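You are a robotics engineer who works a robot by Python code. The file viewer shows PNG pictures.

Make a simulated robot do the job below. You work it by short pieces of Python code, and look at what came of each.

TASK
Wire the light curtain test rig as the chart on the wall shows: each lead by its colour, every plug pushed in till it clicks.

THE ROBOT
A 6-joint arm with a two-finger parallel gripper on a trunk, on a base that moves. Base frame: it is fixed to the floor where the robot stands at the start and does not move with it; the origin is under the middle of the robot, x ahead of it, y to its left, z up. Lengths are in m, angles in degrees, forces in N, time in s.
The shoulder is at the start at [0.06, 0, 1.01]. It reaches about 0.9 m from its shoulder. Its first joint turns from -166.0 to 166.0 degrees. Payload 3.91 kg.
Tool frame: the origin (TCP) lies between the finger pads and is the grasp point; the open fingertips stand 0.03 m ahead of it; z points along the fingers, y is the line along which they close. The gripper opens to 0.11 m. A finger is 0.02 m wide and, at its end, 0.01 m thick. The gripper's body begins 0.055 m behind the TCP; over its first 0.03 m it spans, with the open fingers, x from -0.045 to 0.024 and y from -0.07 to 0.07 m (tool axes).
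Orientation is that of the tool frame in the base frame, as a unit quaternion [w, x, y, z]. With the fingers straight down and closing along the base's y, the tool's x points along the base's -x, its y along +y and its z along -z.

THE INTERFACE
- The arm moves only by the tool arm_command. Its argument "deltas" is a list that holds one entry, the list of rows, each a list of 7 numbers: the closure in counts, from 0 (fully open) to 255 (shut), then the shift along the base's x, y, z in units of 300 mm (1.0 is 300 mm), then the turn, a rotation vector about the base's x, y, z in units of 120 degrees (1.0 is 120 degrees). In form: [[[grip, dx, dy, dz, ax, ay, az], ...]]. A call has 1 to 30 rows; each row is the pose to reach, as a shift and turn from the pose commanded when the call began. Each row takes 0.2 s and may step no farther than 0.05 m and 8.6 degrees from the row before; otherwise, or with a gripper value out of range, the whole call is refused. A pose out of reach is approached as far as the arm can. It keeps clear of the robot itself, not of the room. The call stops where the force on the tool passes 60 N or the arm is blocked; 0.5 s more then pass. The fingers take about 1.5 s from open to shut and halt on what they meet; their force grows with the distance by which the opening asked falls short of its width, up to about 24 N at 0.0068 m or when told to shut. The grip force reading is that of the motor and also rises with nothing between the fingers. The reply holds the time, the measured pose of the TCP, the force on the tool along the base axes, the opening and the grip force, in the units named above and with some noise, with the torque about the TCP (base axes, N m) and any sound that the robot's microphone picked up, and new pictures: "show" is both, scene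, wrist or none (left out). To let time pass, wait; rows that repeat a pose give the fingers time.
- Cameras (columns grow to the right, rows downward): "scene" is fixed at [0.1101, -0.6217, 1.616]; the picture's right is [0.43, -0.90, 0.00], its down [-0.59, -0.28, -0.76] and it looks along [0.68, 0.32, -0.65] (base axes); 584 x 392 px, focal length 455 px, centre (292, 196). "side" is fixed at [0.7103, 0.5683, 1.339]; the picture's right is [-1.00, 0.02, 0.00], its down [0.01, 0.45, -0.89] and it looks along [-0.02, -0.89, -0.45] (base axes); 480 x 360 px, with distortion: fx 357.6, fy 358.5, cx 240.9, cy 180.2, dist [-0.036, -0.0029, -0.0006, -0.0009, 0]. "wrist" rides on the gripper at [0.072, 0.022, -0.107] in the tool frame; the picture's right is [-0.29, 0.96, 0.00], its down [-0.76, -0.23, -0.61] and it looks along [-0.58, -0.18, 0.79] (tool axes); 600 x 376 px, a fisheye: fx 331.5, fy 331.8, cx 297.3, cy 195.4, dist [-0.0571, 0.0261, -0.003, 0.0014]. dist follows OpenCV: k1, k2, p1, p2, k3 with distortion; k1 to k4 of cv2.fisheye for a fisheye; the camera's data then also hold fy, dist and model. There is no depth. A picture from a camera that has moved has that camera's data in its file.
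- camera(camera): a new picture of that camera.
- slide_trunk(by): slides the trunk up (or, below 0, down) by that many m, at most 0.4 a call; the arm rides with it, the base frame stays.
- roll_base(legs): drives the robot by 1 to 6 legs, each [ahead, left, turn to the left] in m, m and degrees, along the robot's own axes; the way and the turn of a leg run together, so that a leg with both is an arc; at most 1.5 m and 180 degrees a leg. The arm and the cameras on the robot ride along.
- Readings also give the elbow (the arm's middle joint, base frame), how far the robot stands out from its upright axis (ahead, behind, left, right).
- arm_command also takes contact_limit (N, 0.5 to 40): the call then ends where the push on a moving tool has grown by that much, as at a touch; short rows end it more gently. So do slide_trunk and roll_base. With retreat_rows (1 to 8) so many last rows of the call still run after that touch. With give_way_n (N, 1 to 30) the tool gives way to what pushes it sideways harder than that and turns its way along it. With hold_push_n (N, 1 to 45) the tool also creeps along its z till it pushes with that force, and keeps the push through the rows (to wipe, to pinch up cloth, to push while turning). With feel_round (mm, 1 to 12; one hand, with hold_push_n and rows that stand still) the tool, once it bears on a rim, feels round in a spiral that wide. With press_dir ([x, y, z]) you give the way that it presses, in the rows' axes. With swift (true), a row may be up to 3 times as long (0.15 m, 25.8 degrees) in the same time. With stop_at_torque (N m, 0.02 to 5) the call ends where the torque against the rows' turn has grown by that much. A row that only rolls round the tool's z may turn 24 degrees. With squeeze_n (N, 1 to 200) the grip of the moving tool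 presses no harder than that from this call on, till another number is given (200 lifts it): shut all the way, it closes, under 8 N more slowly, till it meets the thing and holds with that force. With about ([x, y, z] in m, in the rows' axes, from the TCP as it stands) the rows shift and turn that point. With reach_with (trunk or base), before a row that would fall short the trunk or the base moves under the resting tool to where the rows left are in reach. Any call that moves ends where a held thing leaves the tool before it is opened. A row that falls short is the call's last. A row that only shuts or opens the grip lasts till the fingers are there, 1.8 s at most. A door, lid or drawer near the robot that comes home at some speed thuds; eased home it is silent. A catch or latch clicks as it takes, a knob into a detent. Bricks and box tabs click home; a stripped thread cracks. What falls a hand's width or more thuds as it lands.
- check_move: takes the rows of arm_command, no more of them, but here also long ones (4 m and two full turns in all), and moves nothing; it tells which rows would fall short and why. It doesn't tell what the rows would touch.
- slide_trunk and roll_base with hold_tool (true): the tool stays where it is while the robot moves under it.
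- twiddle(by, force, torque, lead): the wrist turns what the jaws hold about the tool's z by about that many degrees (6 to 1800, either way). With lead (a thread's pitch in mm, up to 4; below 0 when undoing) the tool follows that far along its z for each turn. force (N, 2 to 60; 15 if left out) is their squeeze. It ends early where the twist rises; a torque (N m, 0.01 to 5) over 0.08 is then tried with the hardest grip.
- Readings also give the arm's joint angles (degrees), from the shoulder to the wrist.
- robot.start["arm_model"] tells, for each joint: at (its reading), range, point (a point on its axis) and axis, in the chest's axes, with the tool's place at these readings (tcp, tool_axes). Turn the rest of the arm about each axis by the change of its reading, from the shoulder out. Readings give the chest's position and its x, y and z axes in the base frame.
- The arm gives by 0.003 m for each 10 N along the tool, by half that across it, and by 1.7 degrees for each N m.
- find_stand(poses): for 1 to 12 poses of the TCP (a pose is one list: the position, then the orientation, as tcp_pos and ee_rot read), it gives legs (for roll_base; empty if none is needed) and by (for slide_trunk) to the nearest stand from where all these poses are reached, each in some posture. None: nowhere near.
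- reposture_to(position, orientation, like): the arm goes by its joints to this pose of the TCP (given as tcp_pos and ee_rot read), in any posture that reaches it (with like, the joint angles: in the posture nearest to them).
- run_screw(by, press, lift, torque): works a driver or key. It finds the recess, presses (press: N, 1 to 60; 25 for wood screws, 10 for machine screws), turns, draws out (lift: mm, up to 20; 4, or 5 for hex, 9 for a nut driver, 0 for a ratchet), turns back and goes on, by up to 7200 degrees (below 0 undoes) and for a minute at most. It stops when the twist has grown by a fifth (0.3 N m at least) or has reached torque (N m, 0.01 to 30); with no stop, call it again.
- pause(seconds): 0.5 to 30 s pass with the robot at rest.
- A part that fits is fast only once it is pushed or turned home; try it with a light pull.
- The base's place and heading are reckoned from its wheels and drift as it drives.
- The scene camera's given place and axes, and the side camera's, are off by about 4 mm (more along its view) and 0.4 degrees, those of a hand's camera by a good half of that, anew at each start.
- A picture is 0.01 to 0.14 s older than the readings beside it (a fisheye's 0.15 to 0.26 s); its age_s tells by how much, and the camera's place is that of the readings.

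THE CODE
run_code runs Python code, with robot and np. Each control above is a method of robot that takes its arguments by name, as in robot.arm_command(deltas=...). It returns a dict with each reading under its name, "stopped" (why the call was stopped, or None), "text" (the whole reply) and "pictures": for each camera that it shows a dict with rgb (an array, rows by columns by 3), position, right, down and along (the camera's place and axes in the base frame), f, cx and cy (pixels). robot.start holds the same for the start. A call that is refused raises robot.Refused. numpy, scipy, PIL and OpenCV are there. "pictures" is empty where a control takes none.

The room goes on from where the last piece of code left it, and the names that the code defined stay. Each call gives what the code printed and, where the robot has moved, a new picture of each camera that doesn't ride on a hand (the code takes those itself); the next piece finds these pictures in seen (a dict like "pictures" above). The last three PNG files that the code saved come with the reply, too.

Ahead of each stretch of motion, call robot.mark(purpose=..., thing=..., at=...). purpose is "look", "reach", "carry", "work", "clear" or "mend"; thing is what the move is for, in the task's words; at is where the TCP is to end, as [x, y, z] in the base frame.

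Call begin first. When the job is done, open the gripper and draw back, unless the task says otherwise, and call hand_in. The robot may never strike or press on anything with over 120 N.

Request:
begin()

```text
The code runs in /workdir/runs/start0.
time_s: 0.0
tcp_pos: [0.2575, -0.2821, 1.1596]
ee_rot: [0.0, 0.0, 1.0, -0.001]
wrist_force: [-0.4, -0.2, -1.2]
torque: [0.0, -0.02, -0.01]
finger_gap: 0.1101
finger_force: 0.1
joint angles: [54.9, 5.8, 0.0, 80.9, 0.0, 93.2, -54.9]
elbow: [0.0641, -0.0058, 1.3732]
trunk travel left (down, up): [-0.45, 0.14]
robot x, y, heading: [0.002, 0.0021, 0.0]
stands out: [0.312, 0.296, 0.296, 0.352]
chest position: [-0.001, -0.0007, 1.0092]
chest axes: [[1.0, 0.0, 0.0], [0.0, 1.0, 0.0], [0.0, 0.0, 1.0]]
at 0 s; pictures: scene, side
```

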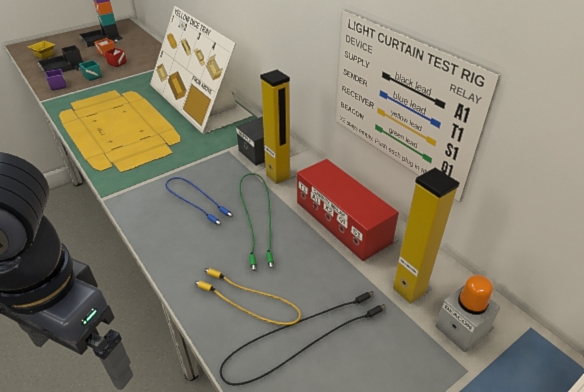

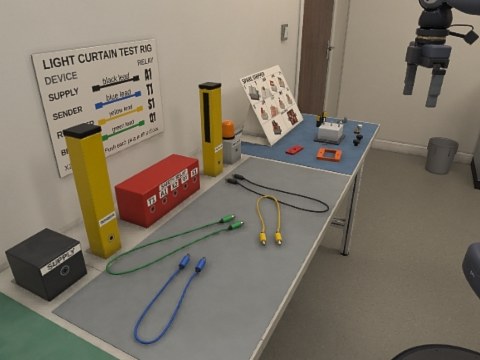

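```python
from PIL import Image
import cv2, json
print(robot.start.keys())
for k,v in robot.start.items():
    if k not in ('pictures','text'): print(k, v)
for k,p in robot.start['pictures'].items():
    print(k, {a:b for a,b in p.items() if a!='rgb'}, p['rgb'].shape)
def save(img,name,s=1,box=None):
    im=Image.fromarray(img)
    if box: im=im.crop(box)
    im=im.resize((int(im.width*s),int(im.height*s)),Image.LANCZOS)
    im.save(name)
P0=robot.start['pictures']
save(P0['scene']['rgb'],'scene0.png',3)
save(P0['side']['rgb'],'side0.png',3)
r=robot.camera(camera='wrist')
print(r['text'])
save(r['pictures']['wrist']['rgb'],'wrist0.png',2)
print({a:b for a,b in r['pictures']['wrist'].items() if a!='rgb'})
```

```text
dict_keys(['stopped', 'text', 'time_s', 'tcp_pos', 'ee_rot', 'wrist_force', 'torque', 'finger_gap', 'finger_force', 'joint angles', 'elbow', 'trunk travel left (down, up)', 'robot x, y, heading', 'stands out', 'chest position', 'chest axes', 'pictures', 'arm_model'])
stopped None
time_s 0.0
tcp_pos [0.2575, -0.2821, 1.1596]
ee_rot [0.0, 0.0, 1.0, -0.001]
wrist_force [-0.4, -0.2, -1.2]
torque [0.0, -0.02, -0.01]
finger_gap 0.1101
finger_force 0.1
joint angles [54.9, 5.8, 0.0, 80.9, 0.0, 93.2, -54.9]
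elbow [0.0641, -0.0058, 1.3732]
trunk travel left (down, up) [-0.45, 0.14]
robot x, y, heading [0.002, 0.0021, 0.0]
stands out [0.312, 0.296, 0.296, 0.352]
chest position [-0.001, -0.0007, 1.0092]
chest axes [[1.0, 0.0, 0.0], [0.0, 1.0, 0.0], [0.0, 0.0, 1.0]]
arm_model {'at': [54.91, 5.81, 0.0, 80.94, -0.01, 93.24, -54.92], 'range': [[-164.0, 164.0], [-84.0, 118.0], [0.0, 0.0], [2.0, 152.0], [-164.0, 164.0], [-115.0, 115.0], [-172.0, 172.0]], 'point': [[0.06, 0.0, -0.1655], [0.06, 0.0, 0.0002], [0.0663, -0.009, 0.1088], [0.064, -0.0057, 0.3653], [0.1267, -0.0949, 0.3415], [0.2578, -0.2816, 0.3544], [0.2578, -0.2816, 0.2844]], 'axis': [[0.0, 0.0, -1.0], [0.8183, 0.5748, 0.0], [0.0, 0.0, 0.0], [0.8183, 0.5748, 0.0], [0.5739, -0.817, 0.0567], [0.8183, 0.5748, -0.0001], [0.0, -0.0001, -1.0]], 'slides': [False, False, False, False, False, False, False], 'tcp': [0.2578, -0.2816, 0.1494], 'tool_axes': [[-1.0, 0.0, 0.0], [0.0, 1.0, -0.0001], [0.0, -0.0001, -1.0]]}
scene {'position': array([ 0.1101, -0.6217,  1.616 ]), 'right': array([ 0.4276, -0.904 ,  0.    ]), 'down': array([-0.5919, -0.28  , -0.7558]), 'along': array([ 0.6832,  0.3232, -0.6548]), 'f': 455.2, 'cx': 292.0, 'cy': 196.0, 'age_s': 0.112} (392, 584, 3)
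wrist {'position': array([ 0.1859, -0.26  ,  1.2656]), 'right': array([2.899e-01, 9.571e-01, 4.000e-04]), 'down': array([ 0.7604, -0.2305,  0.6072]), 'along': array([ 0.5812, -0.1757, -0.7945]), 'f': 331.5, 'cx': 297.3, 'cy': 195.4, 'fy': 331.8, 'dist': array([-0.0571,  0.0261, -0.003 ,  0.0014]), 'model': 'fisheye', 'age_s': 0.206} (376, 600, 3)
side {'position': array([0.7103, 0.5683, 1.339 ]), 'right': array([-0.9997,  0.024 ,  0.    ]), 'down': array([ 0.0107,  0.4465, -0.8947]), 'along': array([-0.0214, -0.8945, -0.4466]), 'f': 357.6, 'cx': 240.9, 'cy': 180.2, 'fy': 358.5, 'dist': array([-0.036 , -0.0029, -0.0006, -0.0009,  0.    ]), 'model': 'radial', 'age_s': 0.086} (360, 480, 3)
taken
{'position': array([ 0.1859, -0.26  ,  1.2656]), 'right': array([2.899e-01, 9.571e-01, 4.000e-04]), 'down': array([ 0.7604, -0.2305,  0.6072]), 'along': array([ 0.5812, -0.1757, -0.7945]), 'f': 331.5, 'cx': 297.3, 'cy': 195.4, 'fy': 331.8, 'dist': array([-0.0571,  0.0261, -0.003 ,  0.0014]), 'model': 'fisheye', 'age_s': 0.206}
at 0 s; pictures: scene0.png, side0.png, wrist0.png
```

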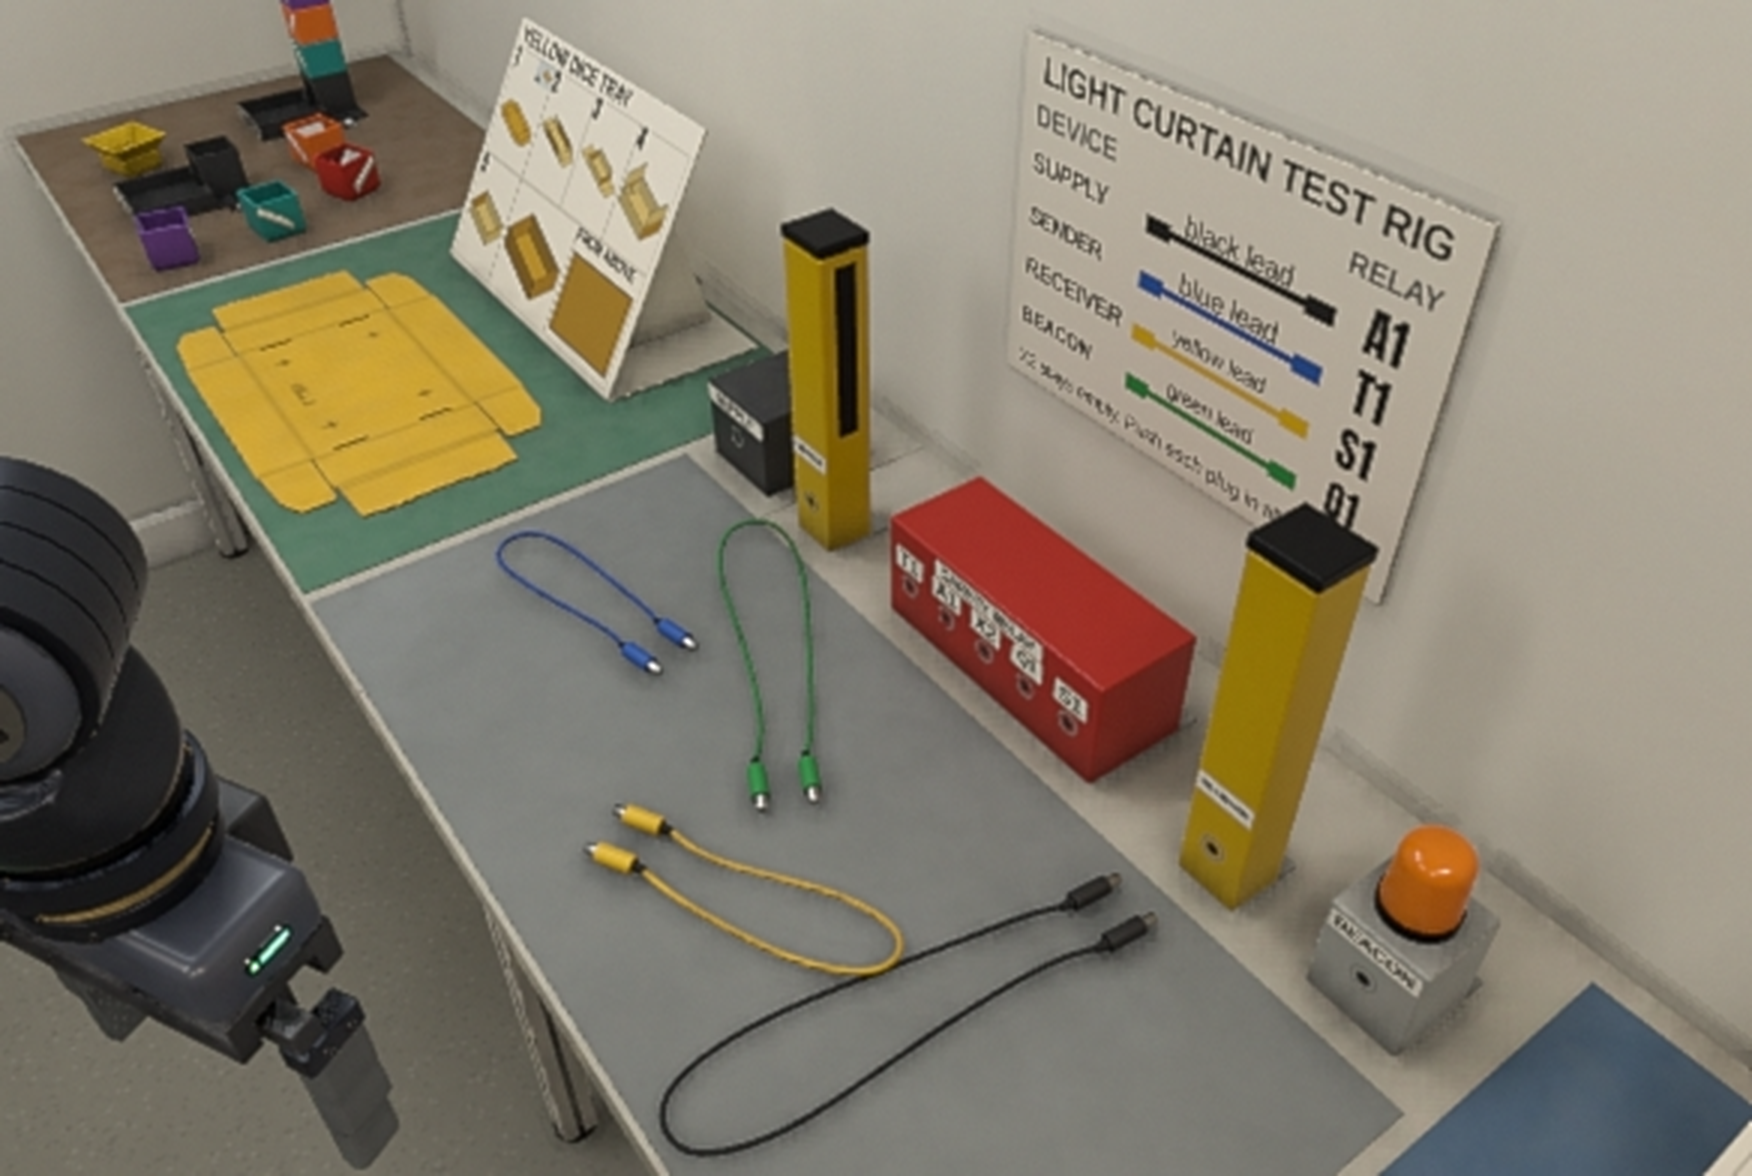

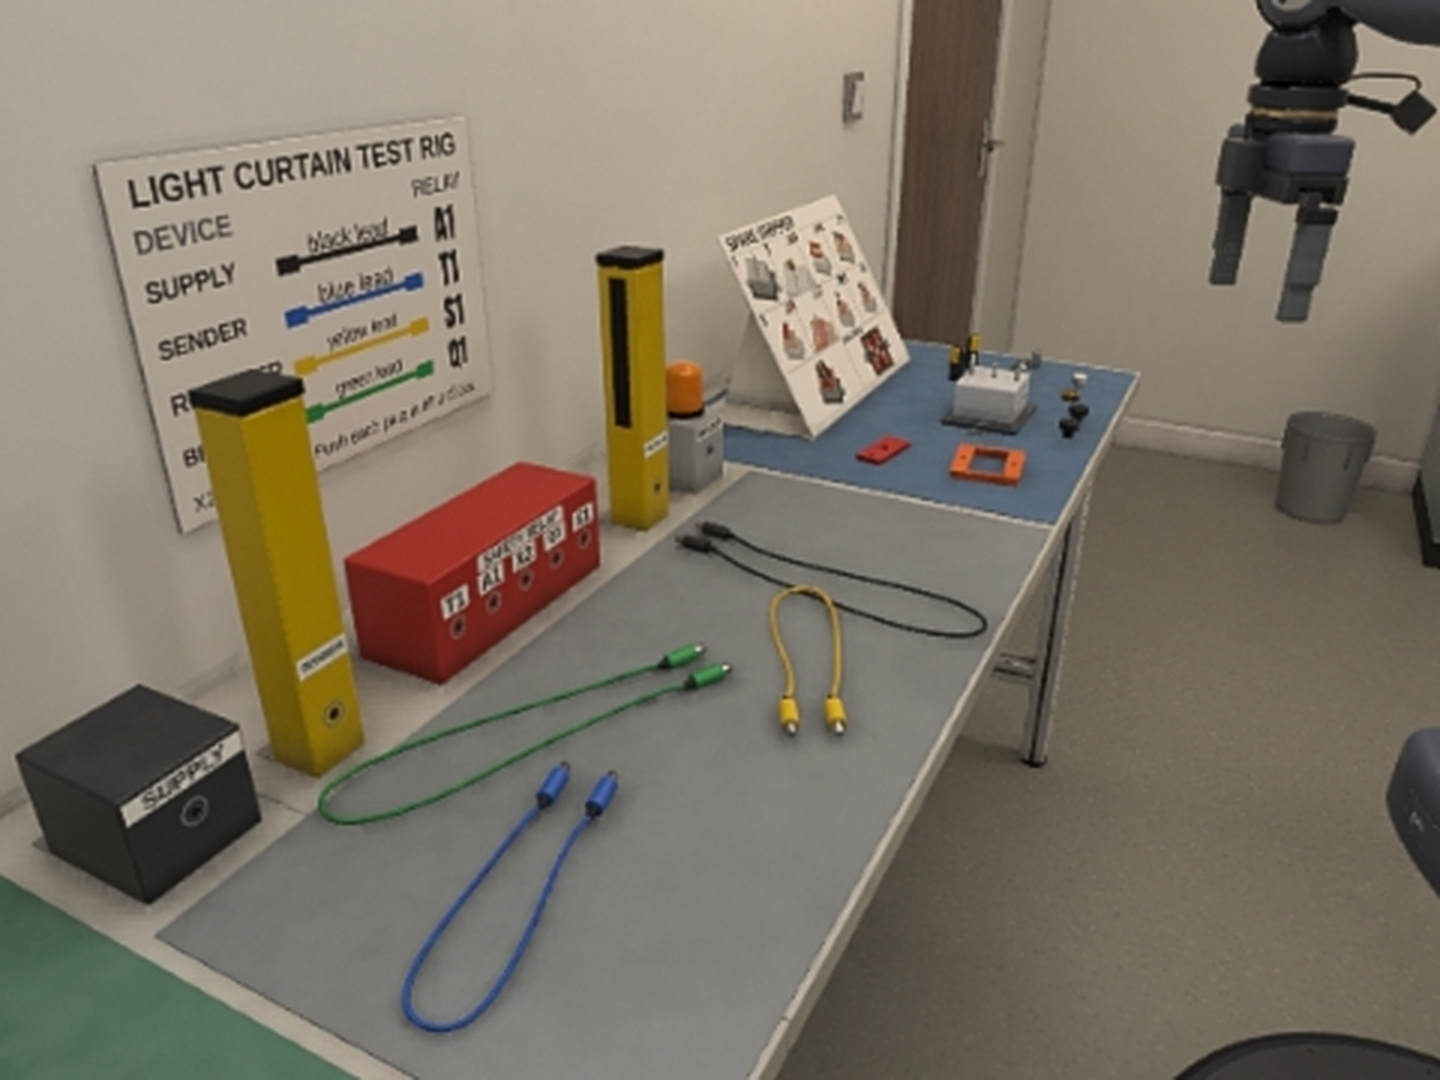

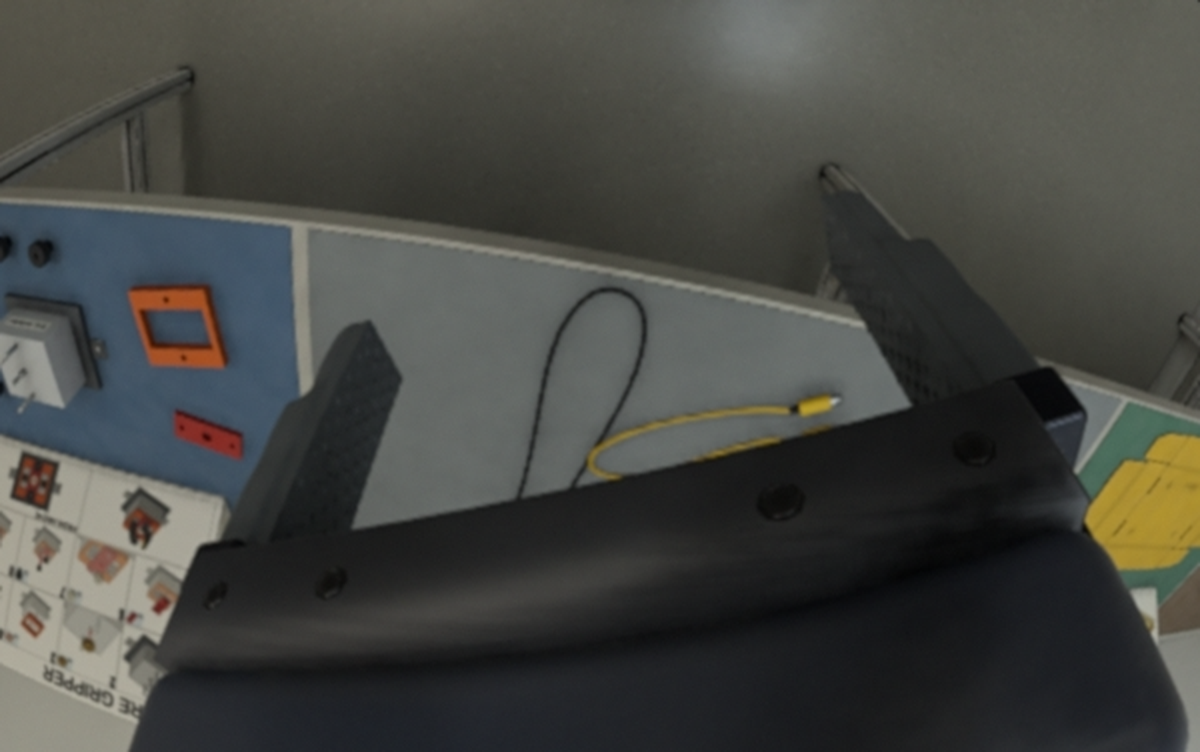

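```python
from scipy.spatial.transform import Rotation as Rot
def avgpic(cam,n=8):
    ps=[robot.camera(camera=cam)['pictures'][cam] for _ in range(n)]
    p=dict(ps[-1]); p['rgb']=np.clip(np.mean([q['rgb'].astype(float) for q in ps],0)+.5,0,255).astype(np.uint8)
    for k in ('position','right','down','along'): p[k]=np.mean([q[k] for q in ps],0)
    return p
def Rc(p):
    R=np.array([p['right'],p['down'],p['along']],float)
    u,s,vt=np.linalg.svd(R); return u@vt
def Kmat(p): return np.array([[p['f'],0,p['cx']],[0,p.get('fy',p['f']),p['cy']],[0,0,1.]])
def ray(p,u,v):
    pt=np.array([[[u,v]]],float)
    m=p.get('model')
    if m=='fisheye': x=cv2.fisheye.undistortPoints(pt,Kmat(p),np.array(p['dist'],float))[0,0]
    elif m: x=cv2.undistortPoints(pt,Kmat(p),np.array(p['dist'],float))[0,0]
    else: x=np.array([(u-p['cx'])/p['f'],(v-p['cy'])/p['f']])
    d=Rc(p).T@np.array([x[0],x[1],1.]); return np.array(p['position'],float),d/np.linalg.norm(d)
def proj(p,X):
    X=np.atleast_2d(np.array(X,float)); c=(Rc(p)@(X-p['position']).T).T
    m=p.get('model')
    if m=='fisheye': o=cv2.fisheye.projectPoints(c[None].copy(),np.zeros(3),np.zeros(3),Kmat(p),np.array(p['dist'],float))[0][0]
    elif m: o=cv2.projectPoints(c.copy(),np.zeros(3),np.zeros(3),Kmat(p),np.array(p['dist'],float))[0][:,0]
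    else: o=np.c_[p['f']*c[:,0]/c[:,2]+p['cx'],p['f']*c[:,1]/c[:,2]+p['cy']]
    return o if len(o)>1 else o[0]
def tri(obs):
    A=np.zeros((3,3));b=np.zeros(3);rs=[]
    for p,u,v in obs:
        o,d=ray(p,u,v);M=np.eye(3)-np.outer(d,d);A+=M;b+=M@o;rs.append((o,M))
    X=np.linalg.solve(A,b); return X,[round(float(np.linalg.norm(M@(X-o))),4) for o,M in rs]
def onplane(p,u,v,ax,val):
    o,d=ray(p,u,v); return o+d*(val-o[ax])/d[ax]
from PIL import ImageDraw
def zoom(p,box,s,name,marks=None,grid=10,gain=1.0):
    img=p['rgb'] if isinstance(p,dict) else p
    if gain!=1: img=(255*(img/255.)**(1/gain)).astype(np.uint8)
    im=Image.fromarray(img).crop(box); im=im.resize((int(im.width*s),int(im.height*s)),Image.BICUBIC)
    d=ImageDraw.Draw(im)
    if grid:
      for x in range((box[0]//grid+1)*grid,box[2],grid):
        X=(x-box[0]+.5)*s; d.line([X,0,X,8],fill=(0,255,255)); d.text((X-8,9),str(x),fill=(0,255,255))
      for y in range((box[1]//grid+1)*grid,box[3],grid):
        Y=(y-box[1]+.5)*s; d.line([0,Y,8,Y],fill=(0,255,255)); d.text((10,Y-5),str(y),fill=(0,255,255))
    for m in (marks if marks is not None else []):
        X=(m[0]-box[0]+.5)*s;Y=(m[1]-box[1]+.5)*s
        d.line([X-5,Y,X+5,Y],fill=(255,0,255));d.line([X,Y-5,X,Y+5],fill=(255,0,255))
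    im.save(name)
np.set_printoptions(precision=4,suppress=True,linewidth=150)
S0=avgpic('scene',10);D0=avgpic('side',10)
zoom(S0,(225,110,385,270),8,'a.png')
zoom(S0,(340,235,500,355),8,'b.png')
zoom(D0,(30,130,260,300),6,'c.png')
print(robot.camera(camera='side').keys())
```

```text
dict_keys(['stopped', 'text', 'taken', 'pictures'])
at 0 s; pictures: a.png, b.png, c.png
```

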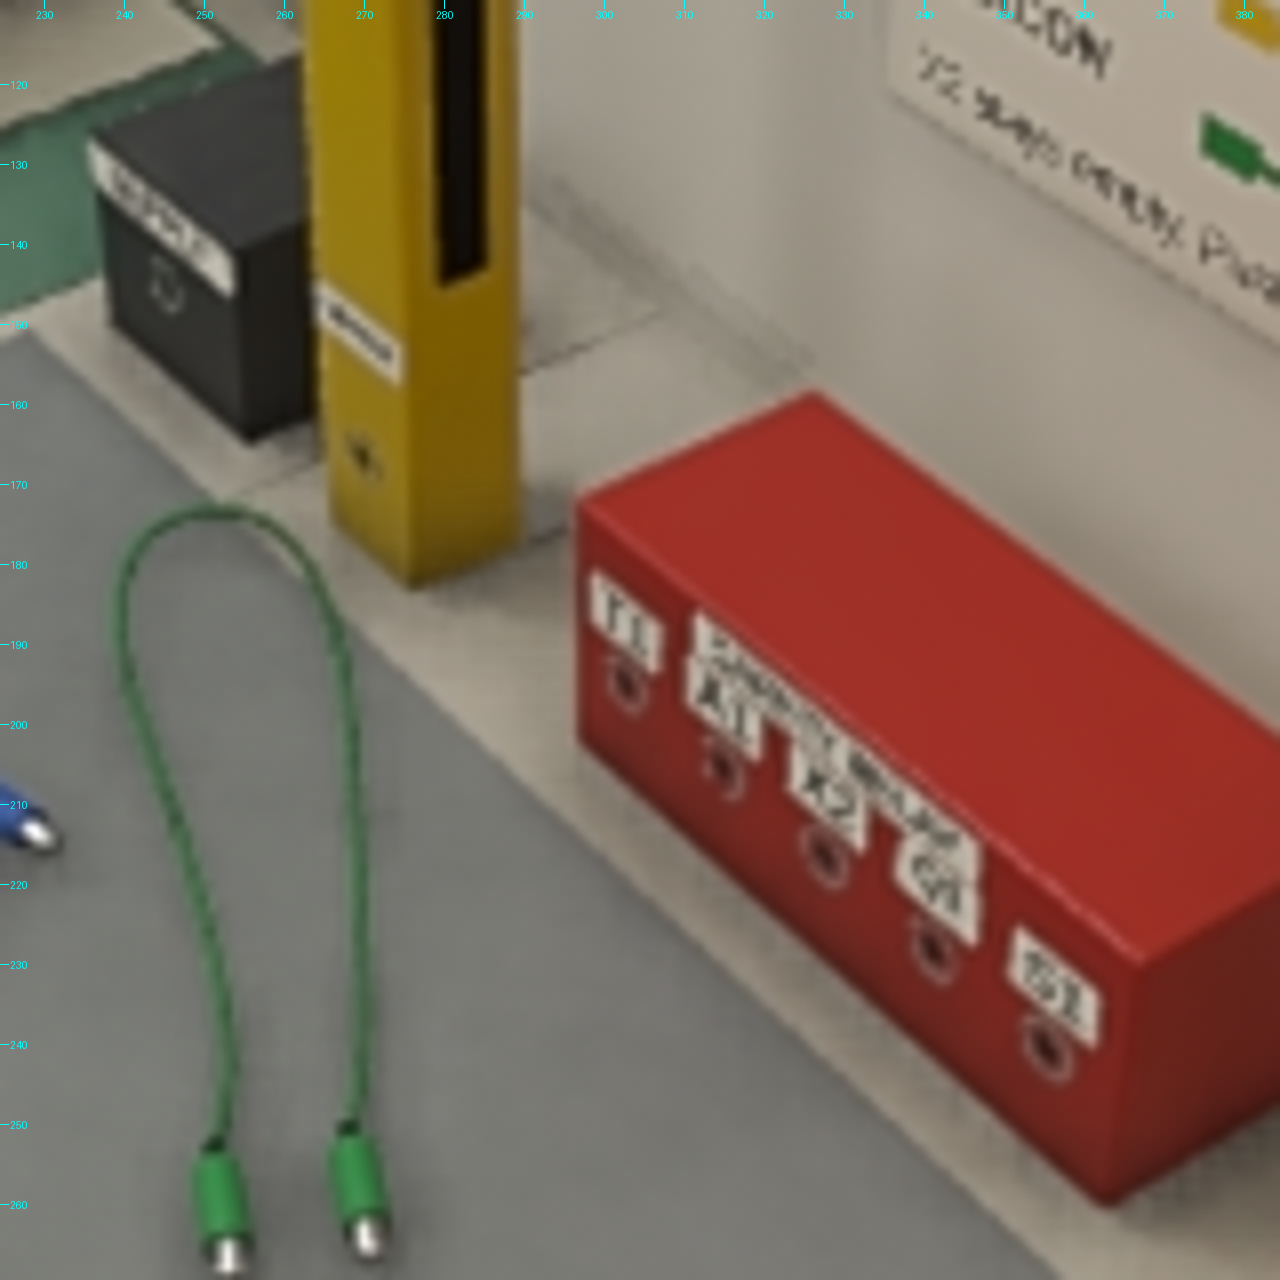

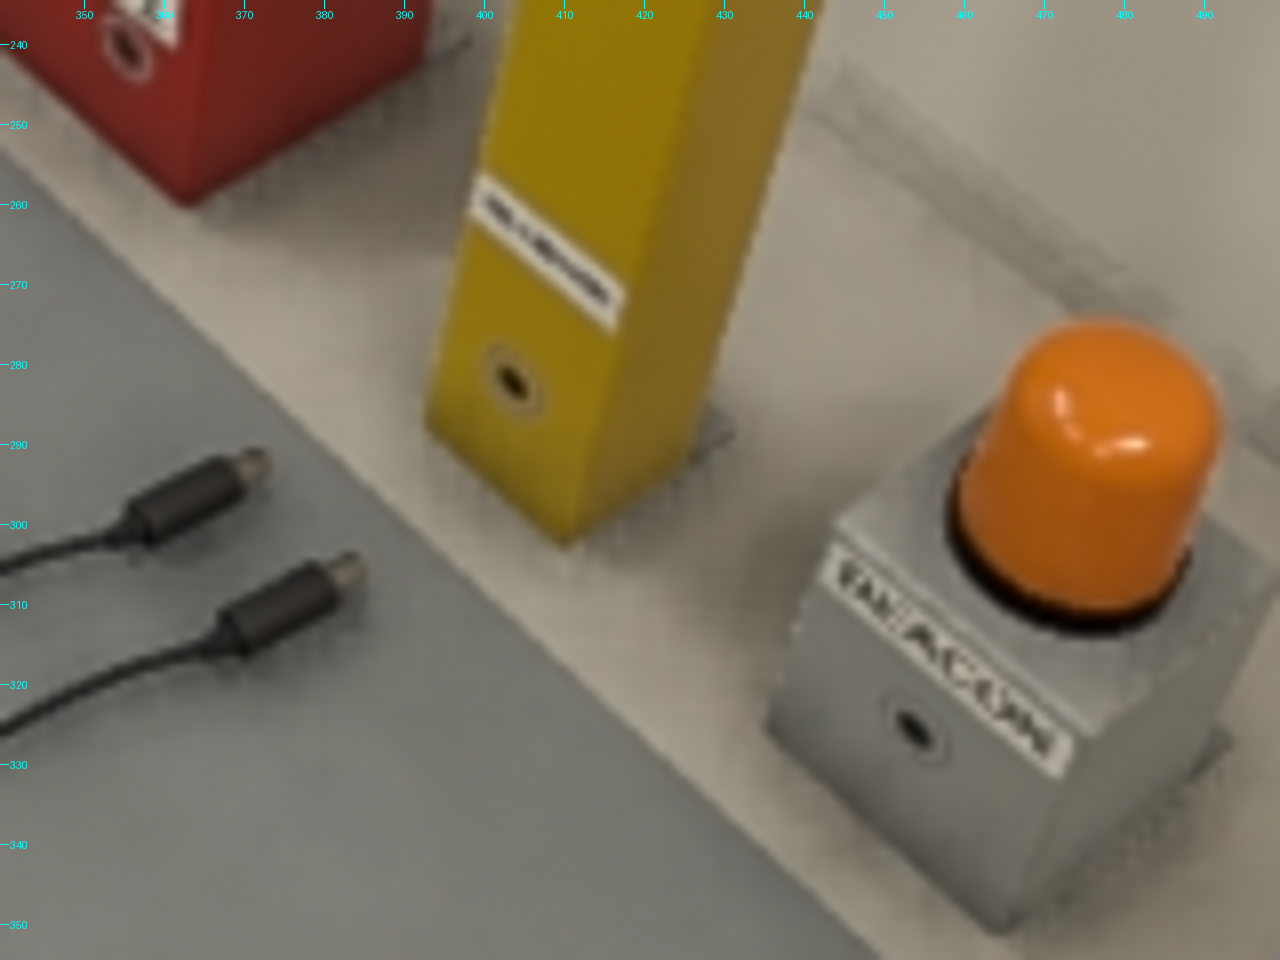

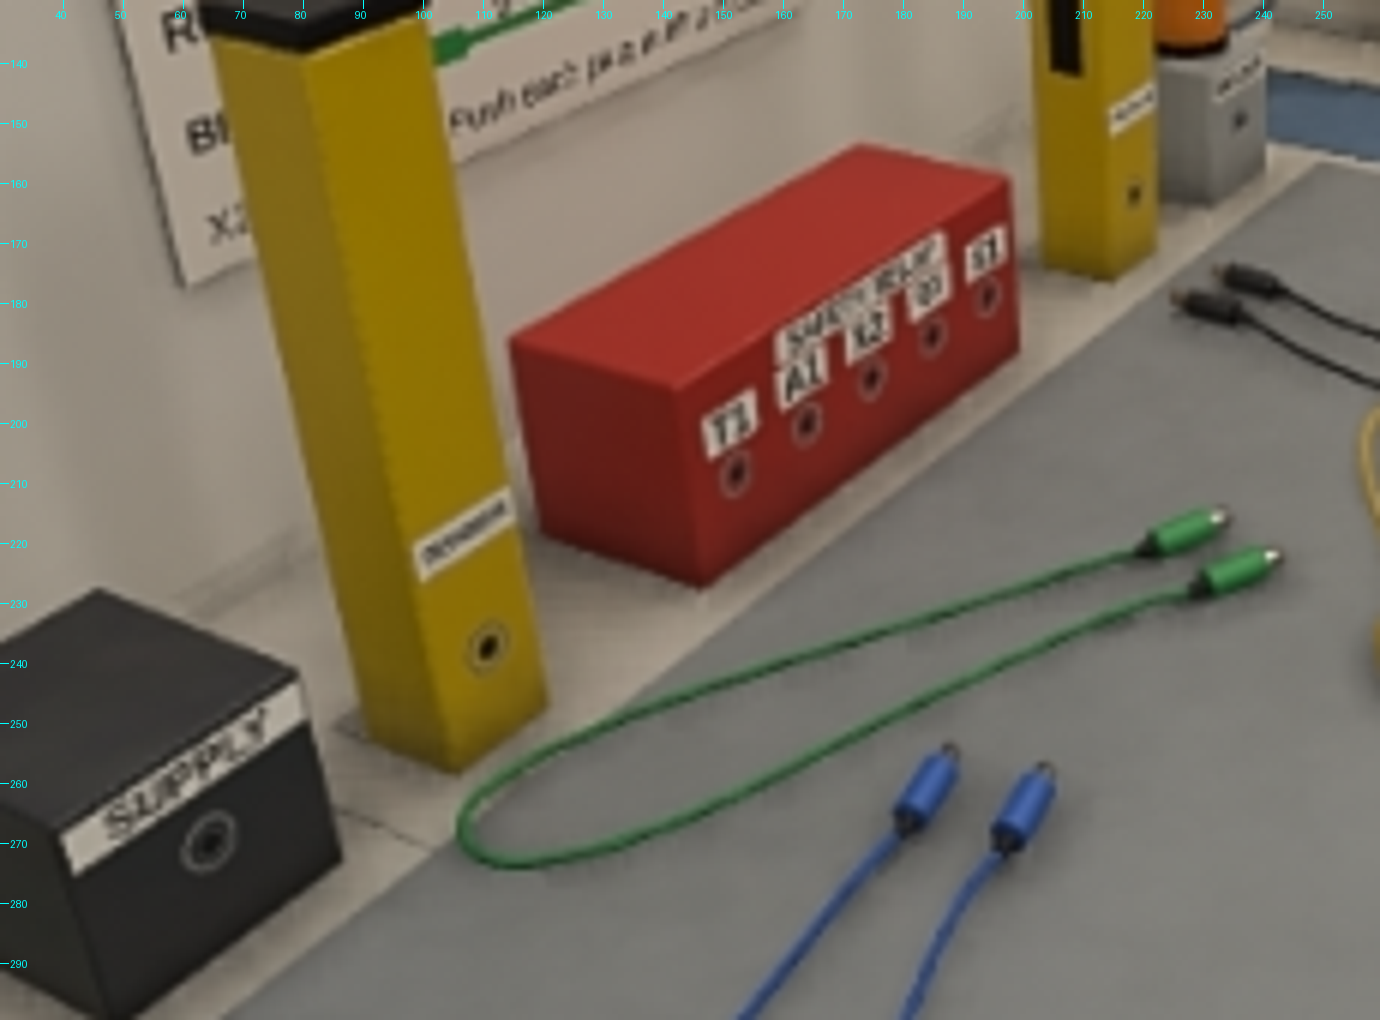

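```python
def zc(box,s,X,Y): return (box[0]+X/s-.5, box[1]+Y/s-.5)
A=lambda X,Y: zc((225,110),8,X,Y); B=lambda X,Y: zc((340,235),8,X,Y); C=lambda X,Y: zc((30,130),6,X,Y)
pairs={
'supply':(A(165,287),C(209,841)),
'sender':(A(362,456),C(488,647)),
'T1':(A(626,685),C(736,472)),
'A1':(A(724,770),C(806,424)),
'X2':(A(825,857),C(871,378)),
'Q1':(A(933,950),C(931,336)),
'S1':(A(1047,1047),C(987,296)),
'receiver':(B(513,381),C(1134,193)),
'beacon':(B(914,728),C(1240,120)),
'relay_top_FL':(A(577,499),C(675,389)),
'relay_top_FR':(A(1141,966),C(1009,177)),
'relay_top_BL':(A(815,389),C(510,341)),
'relay_bot_FL':(A(579,741),C(703,590)),
'relay_bot_FR':(A(1109,1211),C(1020,350)),
'sender_bot_FL':(A(331,521),C(458,775)),
'sender_bot_FR':(A(414,592),C(549,706)),
'supply_top_FL':(A(88,133),C(57,832)),
'supply_top_FR':(A(238,252),C(299,671)),
'supply_bot_FR':(A(249,443),C(343,860)),
'recv_bot_FL':(B(424,426),C(1112,283)),
'recv_bot_FR':(B(566,552),C(1158,250)),
}
T={}
for k,(a,b) in pairs.items():
    X,e=tri([(S0,*a),(D0,*b)]);T[k]=X;print(k,X,e)
zoom(S0,(155,165,295,305),9,'a.png')
zoom(D0,(170,165,340,290),8,'b.png')
zoom(D0,(120,200,300,355),7,'c.png')
```

```text
supply [ 1.064  -0.0163  0.8437] [0.0001, 0.0001]
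sender [ 1.0015 -0.1306  0.844 ] [0.001, 0.001]
T1 [ 0.9302 -0.2641  0.843 ] [0.0011, 0.0011]
A1 [ 0.9065 -0.3086  0.8422] [0.0013, 0.0013]
X2 [ 0.8825 -0.3526  0.8426] [0.0014, 0.0014]
Q1 [ 0.8587 -0.3969  0.8424] [0.0016, 0.0016]
S1 [ 0.8347 -0.4411  0.8429] [0.0018, 0.0018]
receiver [ 0.7624 -0.5742  0.8429] [0.0022, 0.0022]
beacon [ 0.7001 -0.69    0.842 ] [0.0028, 0.0028]
relay_top_FL [ 0.9453 -0.2389  0.8998] [0.0016, 0.0016]
relay_top_FR [ 0.8223 -0.4675  0.8989] [0.0018, 0.0018]
relay_top_BL [ 1.0301 -0.2859  0.9005] [0.0028, 0.0028]
relay_bot_FL [ 0.9459 -0.2401  0.7965] [0.0015, 0.0015]
relay_bot_FR [ 0.8224 -0.4688  0.7967] [0.0023, 0.0023]
sender_bot_FL [ 1.0148 -0.1093  0.7982] [0.0013, 0.0013]
sender_bot_FR [ 0.9915 -0.1545  0.7976] [0.0016, 0.0016]
supply_top_FL [1.0867 0.0268 0.885 ] [0.001, 0.001]
supply_top_FR [ 1.042  -0.0611  0.884 ] [0.0015, 0.0015]
supply_bot_FR [ 1.0428 -0.06    0.7983] [0.0014, 0.0014]
recv_bot_FL [ 0.776  -0.5529  0.7957] [0.0025, 0.0025]
recv_bot_FR [ 0.7509 -0.5991  0.7954] [0.0031, 0.0031]
at 0 s; pictures: a.png, b.png, c.png
```

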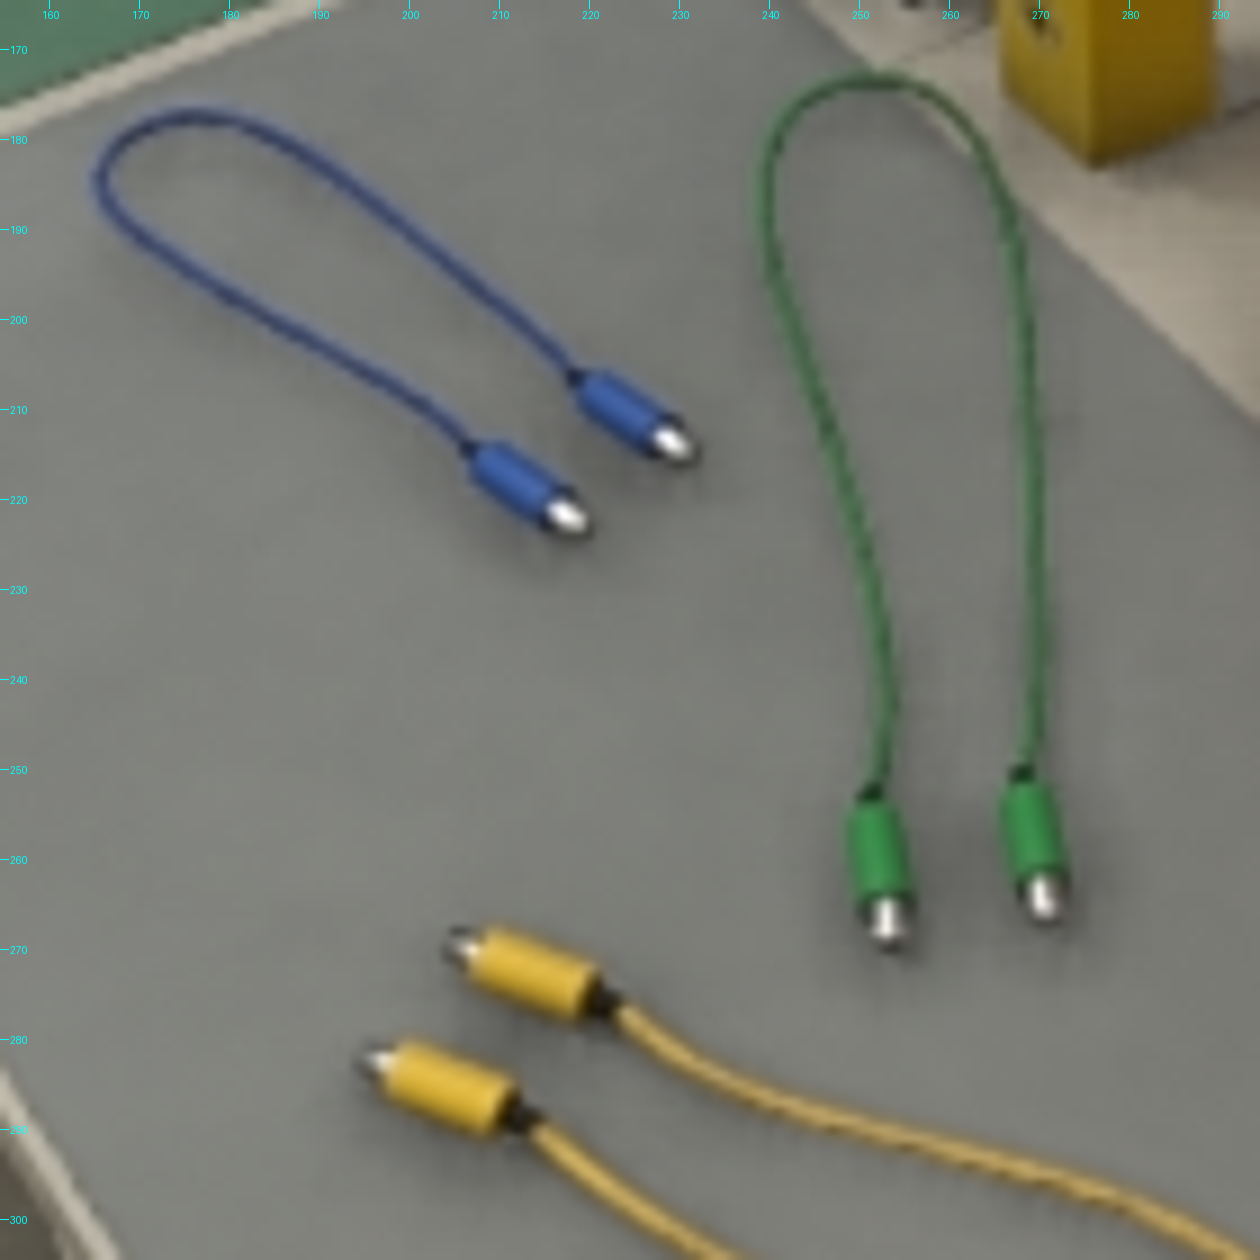

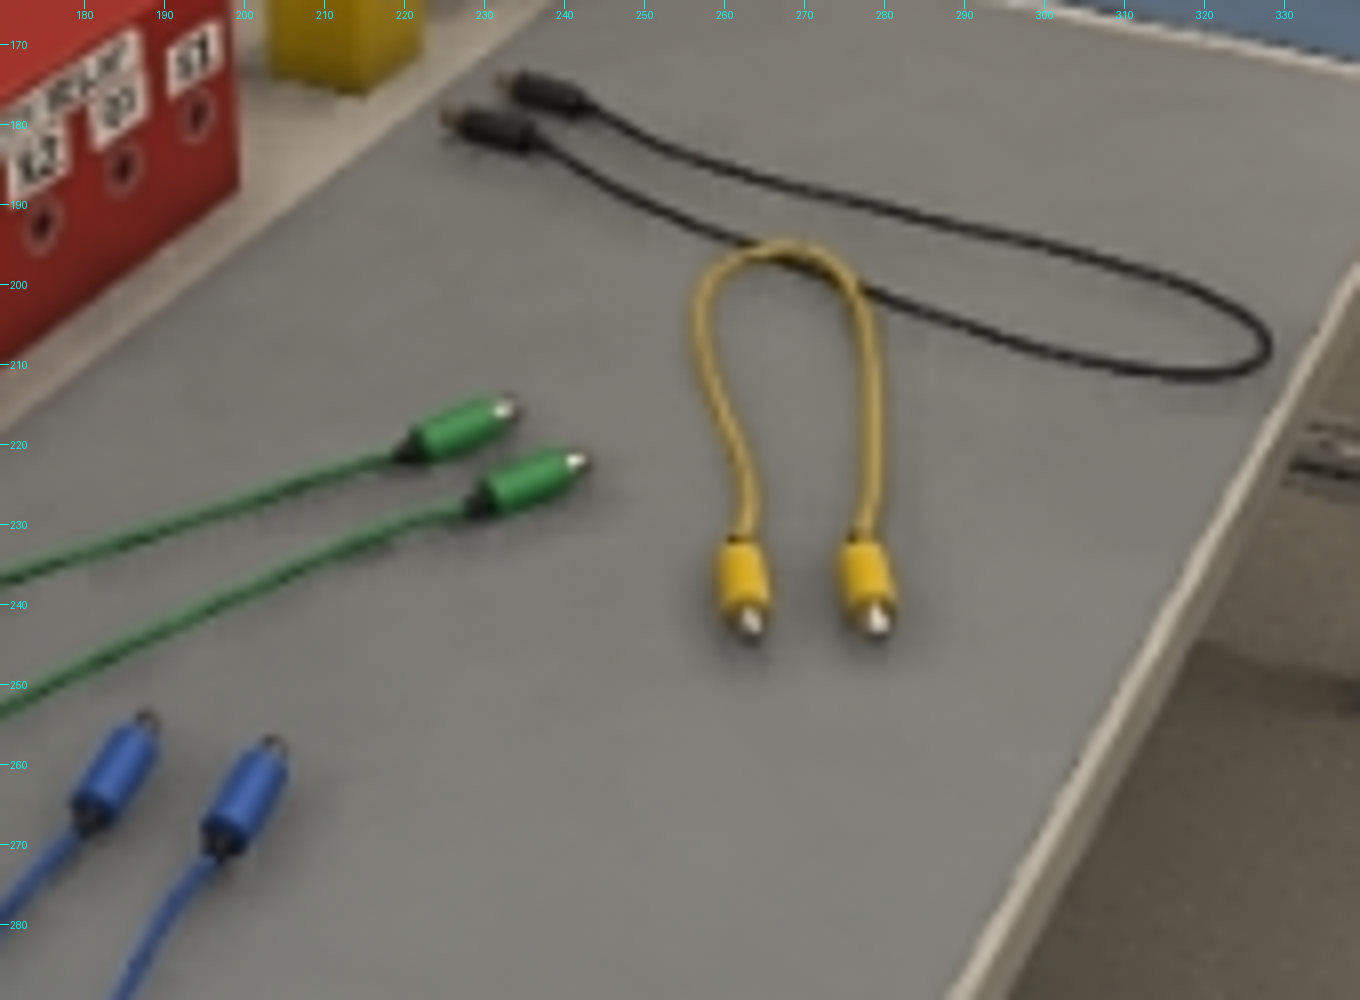

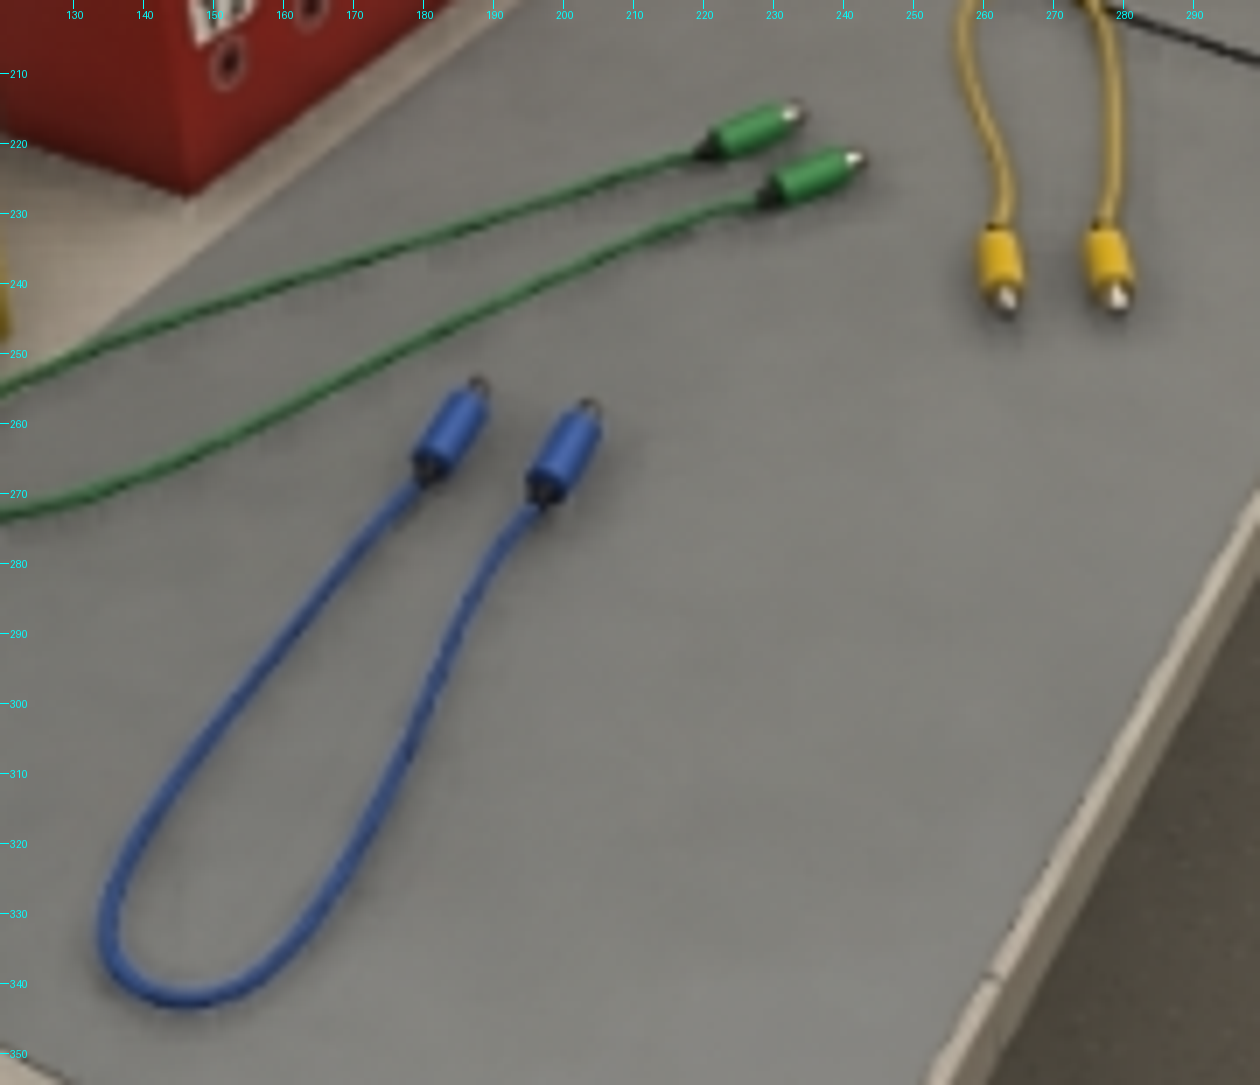

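```python
A2=lambda X,Y: zc((155,165),9,X,Y); B2=lambda X,Y: zc((170,165),8,X,Y); C2=lambda X,Y: zc((120,200),7,X,Y)
pl={ # (rear of boot, tip)
'blue_far':((A2(571,375),C2(425,478)),(A2(692,454),C2(481,381))),
'blue_near':((A2(464,447),C2(541,503)),(A2(586,526),C2(591,403))),
'green_far':((A2(1021,768),B2(396,456)),(A2(1046,916),B2(517,405))),
'green_near':((A2(869,788),B2(468,509)),(A2(888,940),B2(590,458))),
'yel_far':((A2(617,1008),B2(741,535)),(A2(447,942),B2(752,632))),
'yel_near':((A2(532,1124),B2(863,534)),(A2(359,1056),B2(880,630))),
'black_L':((B(108,538),B2(545,144)),(B(266,461),B2(442,118))),
'black_R':((B(200,651),B2(598,108)),(B(362,564),B2(497,81))),
}
PL={}
for k,(a,b) in pl.items():
    X,e=tri([(S0,*a[0]),(D0,*a[1])]);Y,e2=tri([(S0,*b[0]),(D0,*b[1])])
    d=Y-X;PL[k]=(X,Y)
    print(k,X,Y,e,e2,'len',round(np.linalg.norm(d),4),'head',round(np.degrees(np.arctan2(d[1],d[0])),1))
socks=['supply','sender','T1','A1','X2','Q1','S1','receiver','beacon']
Q=np.array([T[k] for k in socks]);c=Q.mean(0);uu=np.linalg.svd((Q-c)[:,:2])[2][0]
if uu[1]<0: uu=-uu
U=np.array([uu[0],uu[1],0]);N=np.array([uu[1],-uu[0],0]);Z=np.array([0,0,1.])
O=T['X2'].copy();O[2]=0
print(N,U,np.degrees(np.arctan2(N[1],N[0])))
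def b2(X): X=np.array(X)-O; return np.array([X@N,X@U,X[2]])
def w2(n,u,z): return O+n*N+u*U+z*Z
for k in T: print(k,b2(T[k]))
for k in PL: print(k,b2(PL[k][0]),b2(PL[k][1]))
print('robot',b2([0,0,0]))
def topview(p,name,z=0.803,rng=(-0.62,0.2,-0.6,0.6),s=1100):
    ns=np.arange(rng[1],rng[0],-1/s);us=np.arange(rng[3],rng[2],-1/s)
    UU,NN=np.meshgrid(us,ns)
    X=O+NN.reshape(-1,1)*N+UU.reshape(-1,1)*U+z*Z
    uv=proj(p,X).reshape(len(ns),len(us),2).astype(np.float32)
    im=Image.fromarray(cv2.remap(p['rgb'],uv[...,0],uv[...,1],cv2.INTER_CUBIC))
    d=ImageDraw.Draw(im)
    for n in np.arange(-0.6,0.21,0.1):
        y=(rng[1]-n)*s;d.line([0,y,im.width,y],fill=(0,160,160));d.text((2,y),'%.1f'%n,fill=(255,255,255))
    for u in np.arange(-0.6,0.61,0.1):
        x=(rng[3]-u)*s;d.line([x,0,x,im.height],fill=(0,160,160));d.text((x,2),'%.1f'%u,fill=(255,255,255))
    im.save(name)
topview(S0,'a.png');topview(D0,'b.png')
```

```text
blue_far [ 0.8321 -0.0629  0.807 ] [ 0.8191 -0.1123  0.8065] [0.001, 0.001] [0.0006, 0.0006] len 0.051 head -104.7
blue_near [ 0.7937 -0.051   0.8061] [ 0.7812 -0.1003  0.8061] [0.0007, 0.0007] [0.0005, 0.0005] len 0.0509 head -104.3
green_far [ 0.7516 -0.2535  0.8052] [ 0.7096 -0.2832  0.8057] [0.0017, 0.0017] [0.0009, 0.0009] len 0.0514 head -144.7
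green_near [ 0.7272 -0.2207  0.8057] [ 0.6854 -0.2501  0.8052] [0.0021, 0.0021] [0.0013, 0.0013] len 0.0512 head -144.8
yel_far [ 0.6371 -0.2002  0.8068] [ 0.6375 -0.1493  0.8059] [0.0003, 0.0003] [0.0002, 0.0002] len 0.0509 head 89.6
yel_near [ 0.5975 -0.2004  0.8065] [ 0.5977 -0.1498  0.8055] [0.0005, 0.0005] [0.0002, 0.0002] len 0.0506 head 89.8
black_L [ 0.6972 -0.4875  0.8046] [ 0.7407 -0.5177  0.8026] [0.0017, 0.0017] [0.0022, 0.0022] len 0.053 head -34.8
black_R [ 0.6742 -0.5211  0.8044] [ 0.7177 -0.5512  0.8038] [0.0017, 0.0017] [0.0027, 0.0027] len 0.053 head -34.7
[ 0.88  -0.475  0.   ] [0.475 0.88  0.   ] -28.35874059774068
supply [-0.      0.3821  0.8437]
sender [-0.0007  0.2518  0.844 ]
T1 [-0.0001  0.1006  0.843 ]
A1 [0.0003 0.0501 0.8422]
X2 [0.     0.     0.8426]
Q1 [ 0.0001 -0.0503  0.8424]
S1 [-0.     -0.1006  0.8429]
receiver [-0.0004 -0.252   0.8429]
beacon [-0.0002 -0.3835  0.842 ]
relay_top_FL [0.0013 0.1299 0.8998]
relay_top_FR [ 0.0016 -0.1297  0.8989]
relay_top_BL [0.0982 0.1288 0.9005]
relay_bot_FL [0.0023 0.1291 0.7965]
relay_bot_FR [ 0.0024 -0.1308  0.7967]
sender_bot_FL [0.0009 0.2769 0.7982]
sender_bot_FR [0.0019 0.2261 0.7976]
supply_top_FL [-0.0005  0.4309  0.885 ]
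supply_top_FR [0.002  0.3323 0.884 ]
supply_bot_FR [0.0021 0.3337 0.7983]
recv_bot_FL [ 0.0015 -0.2269  0.7957]
recv_bot_FR [ 0.0013 -0.2794  0.7954]
blue_far [-0.182  0.231  0.807] [-0.1699  0.1814  0.8065]
blue_near [-0.2213  0.2233  0.8061] [-0.209   0.1739  0.8061]
green_far [-0.1623  0.025   0.8052] [-0.1851 -0.021   0.8057]
green_near [-0.1993  0.0424  0.8057] [-0.2221 -0.0035  0.8052]
yel_far [-0.2883  0.0175  0.8068] [-0.3122  0.0625  0.8059]
yel_near [-0.3231 -0.0014  0.8065] [-0.3469  0.0432  0.8055]
black_L [-0.0989 -0.2067  0.8046] [-0.0463 -0.2126  0.8026]
black_R [-0.1033 -0.2472  0.8044] [-0.0506 -0.253   0.8038]
robot [-0.944  -0.1089  0.    ]
at 0 s; pictures: a.png, b.png
```

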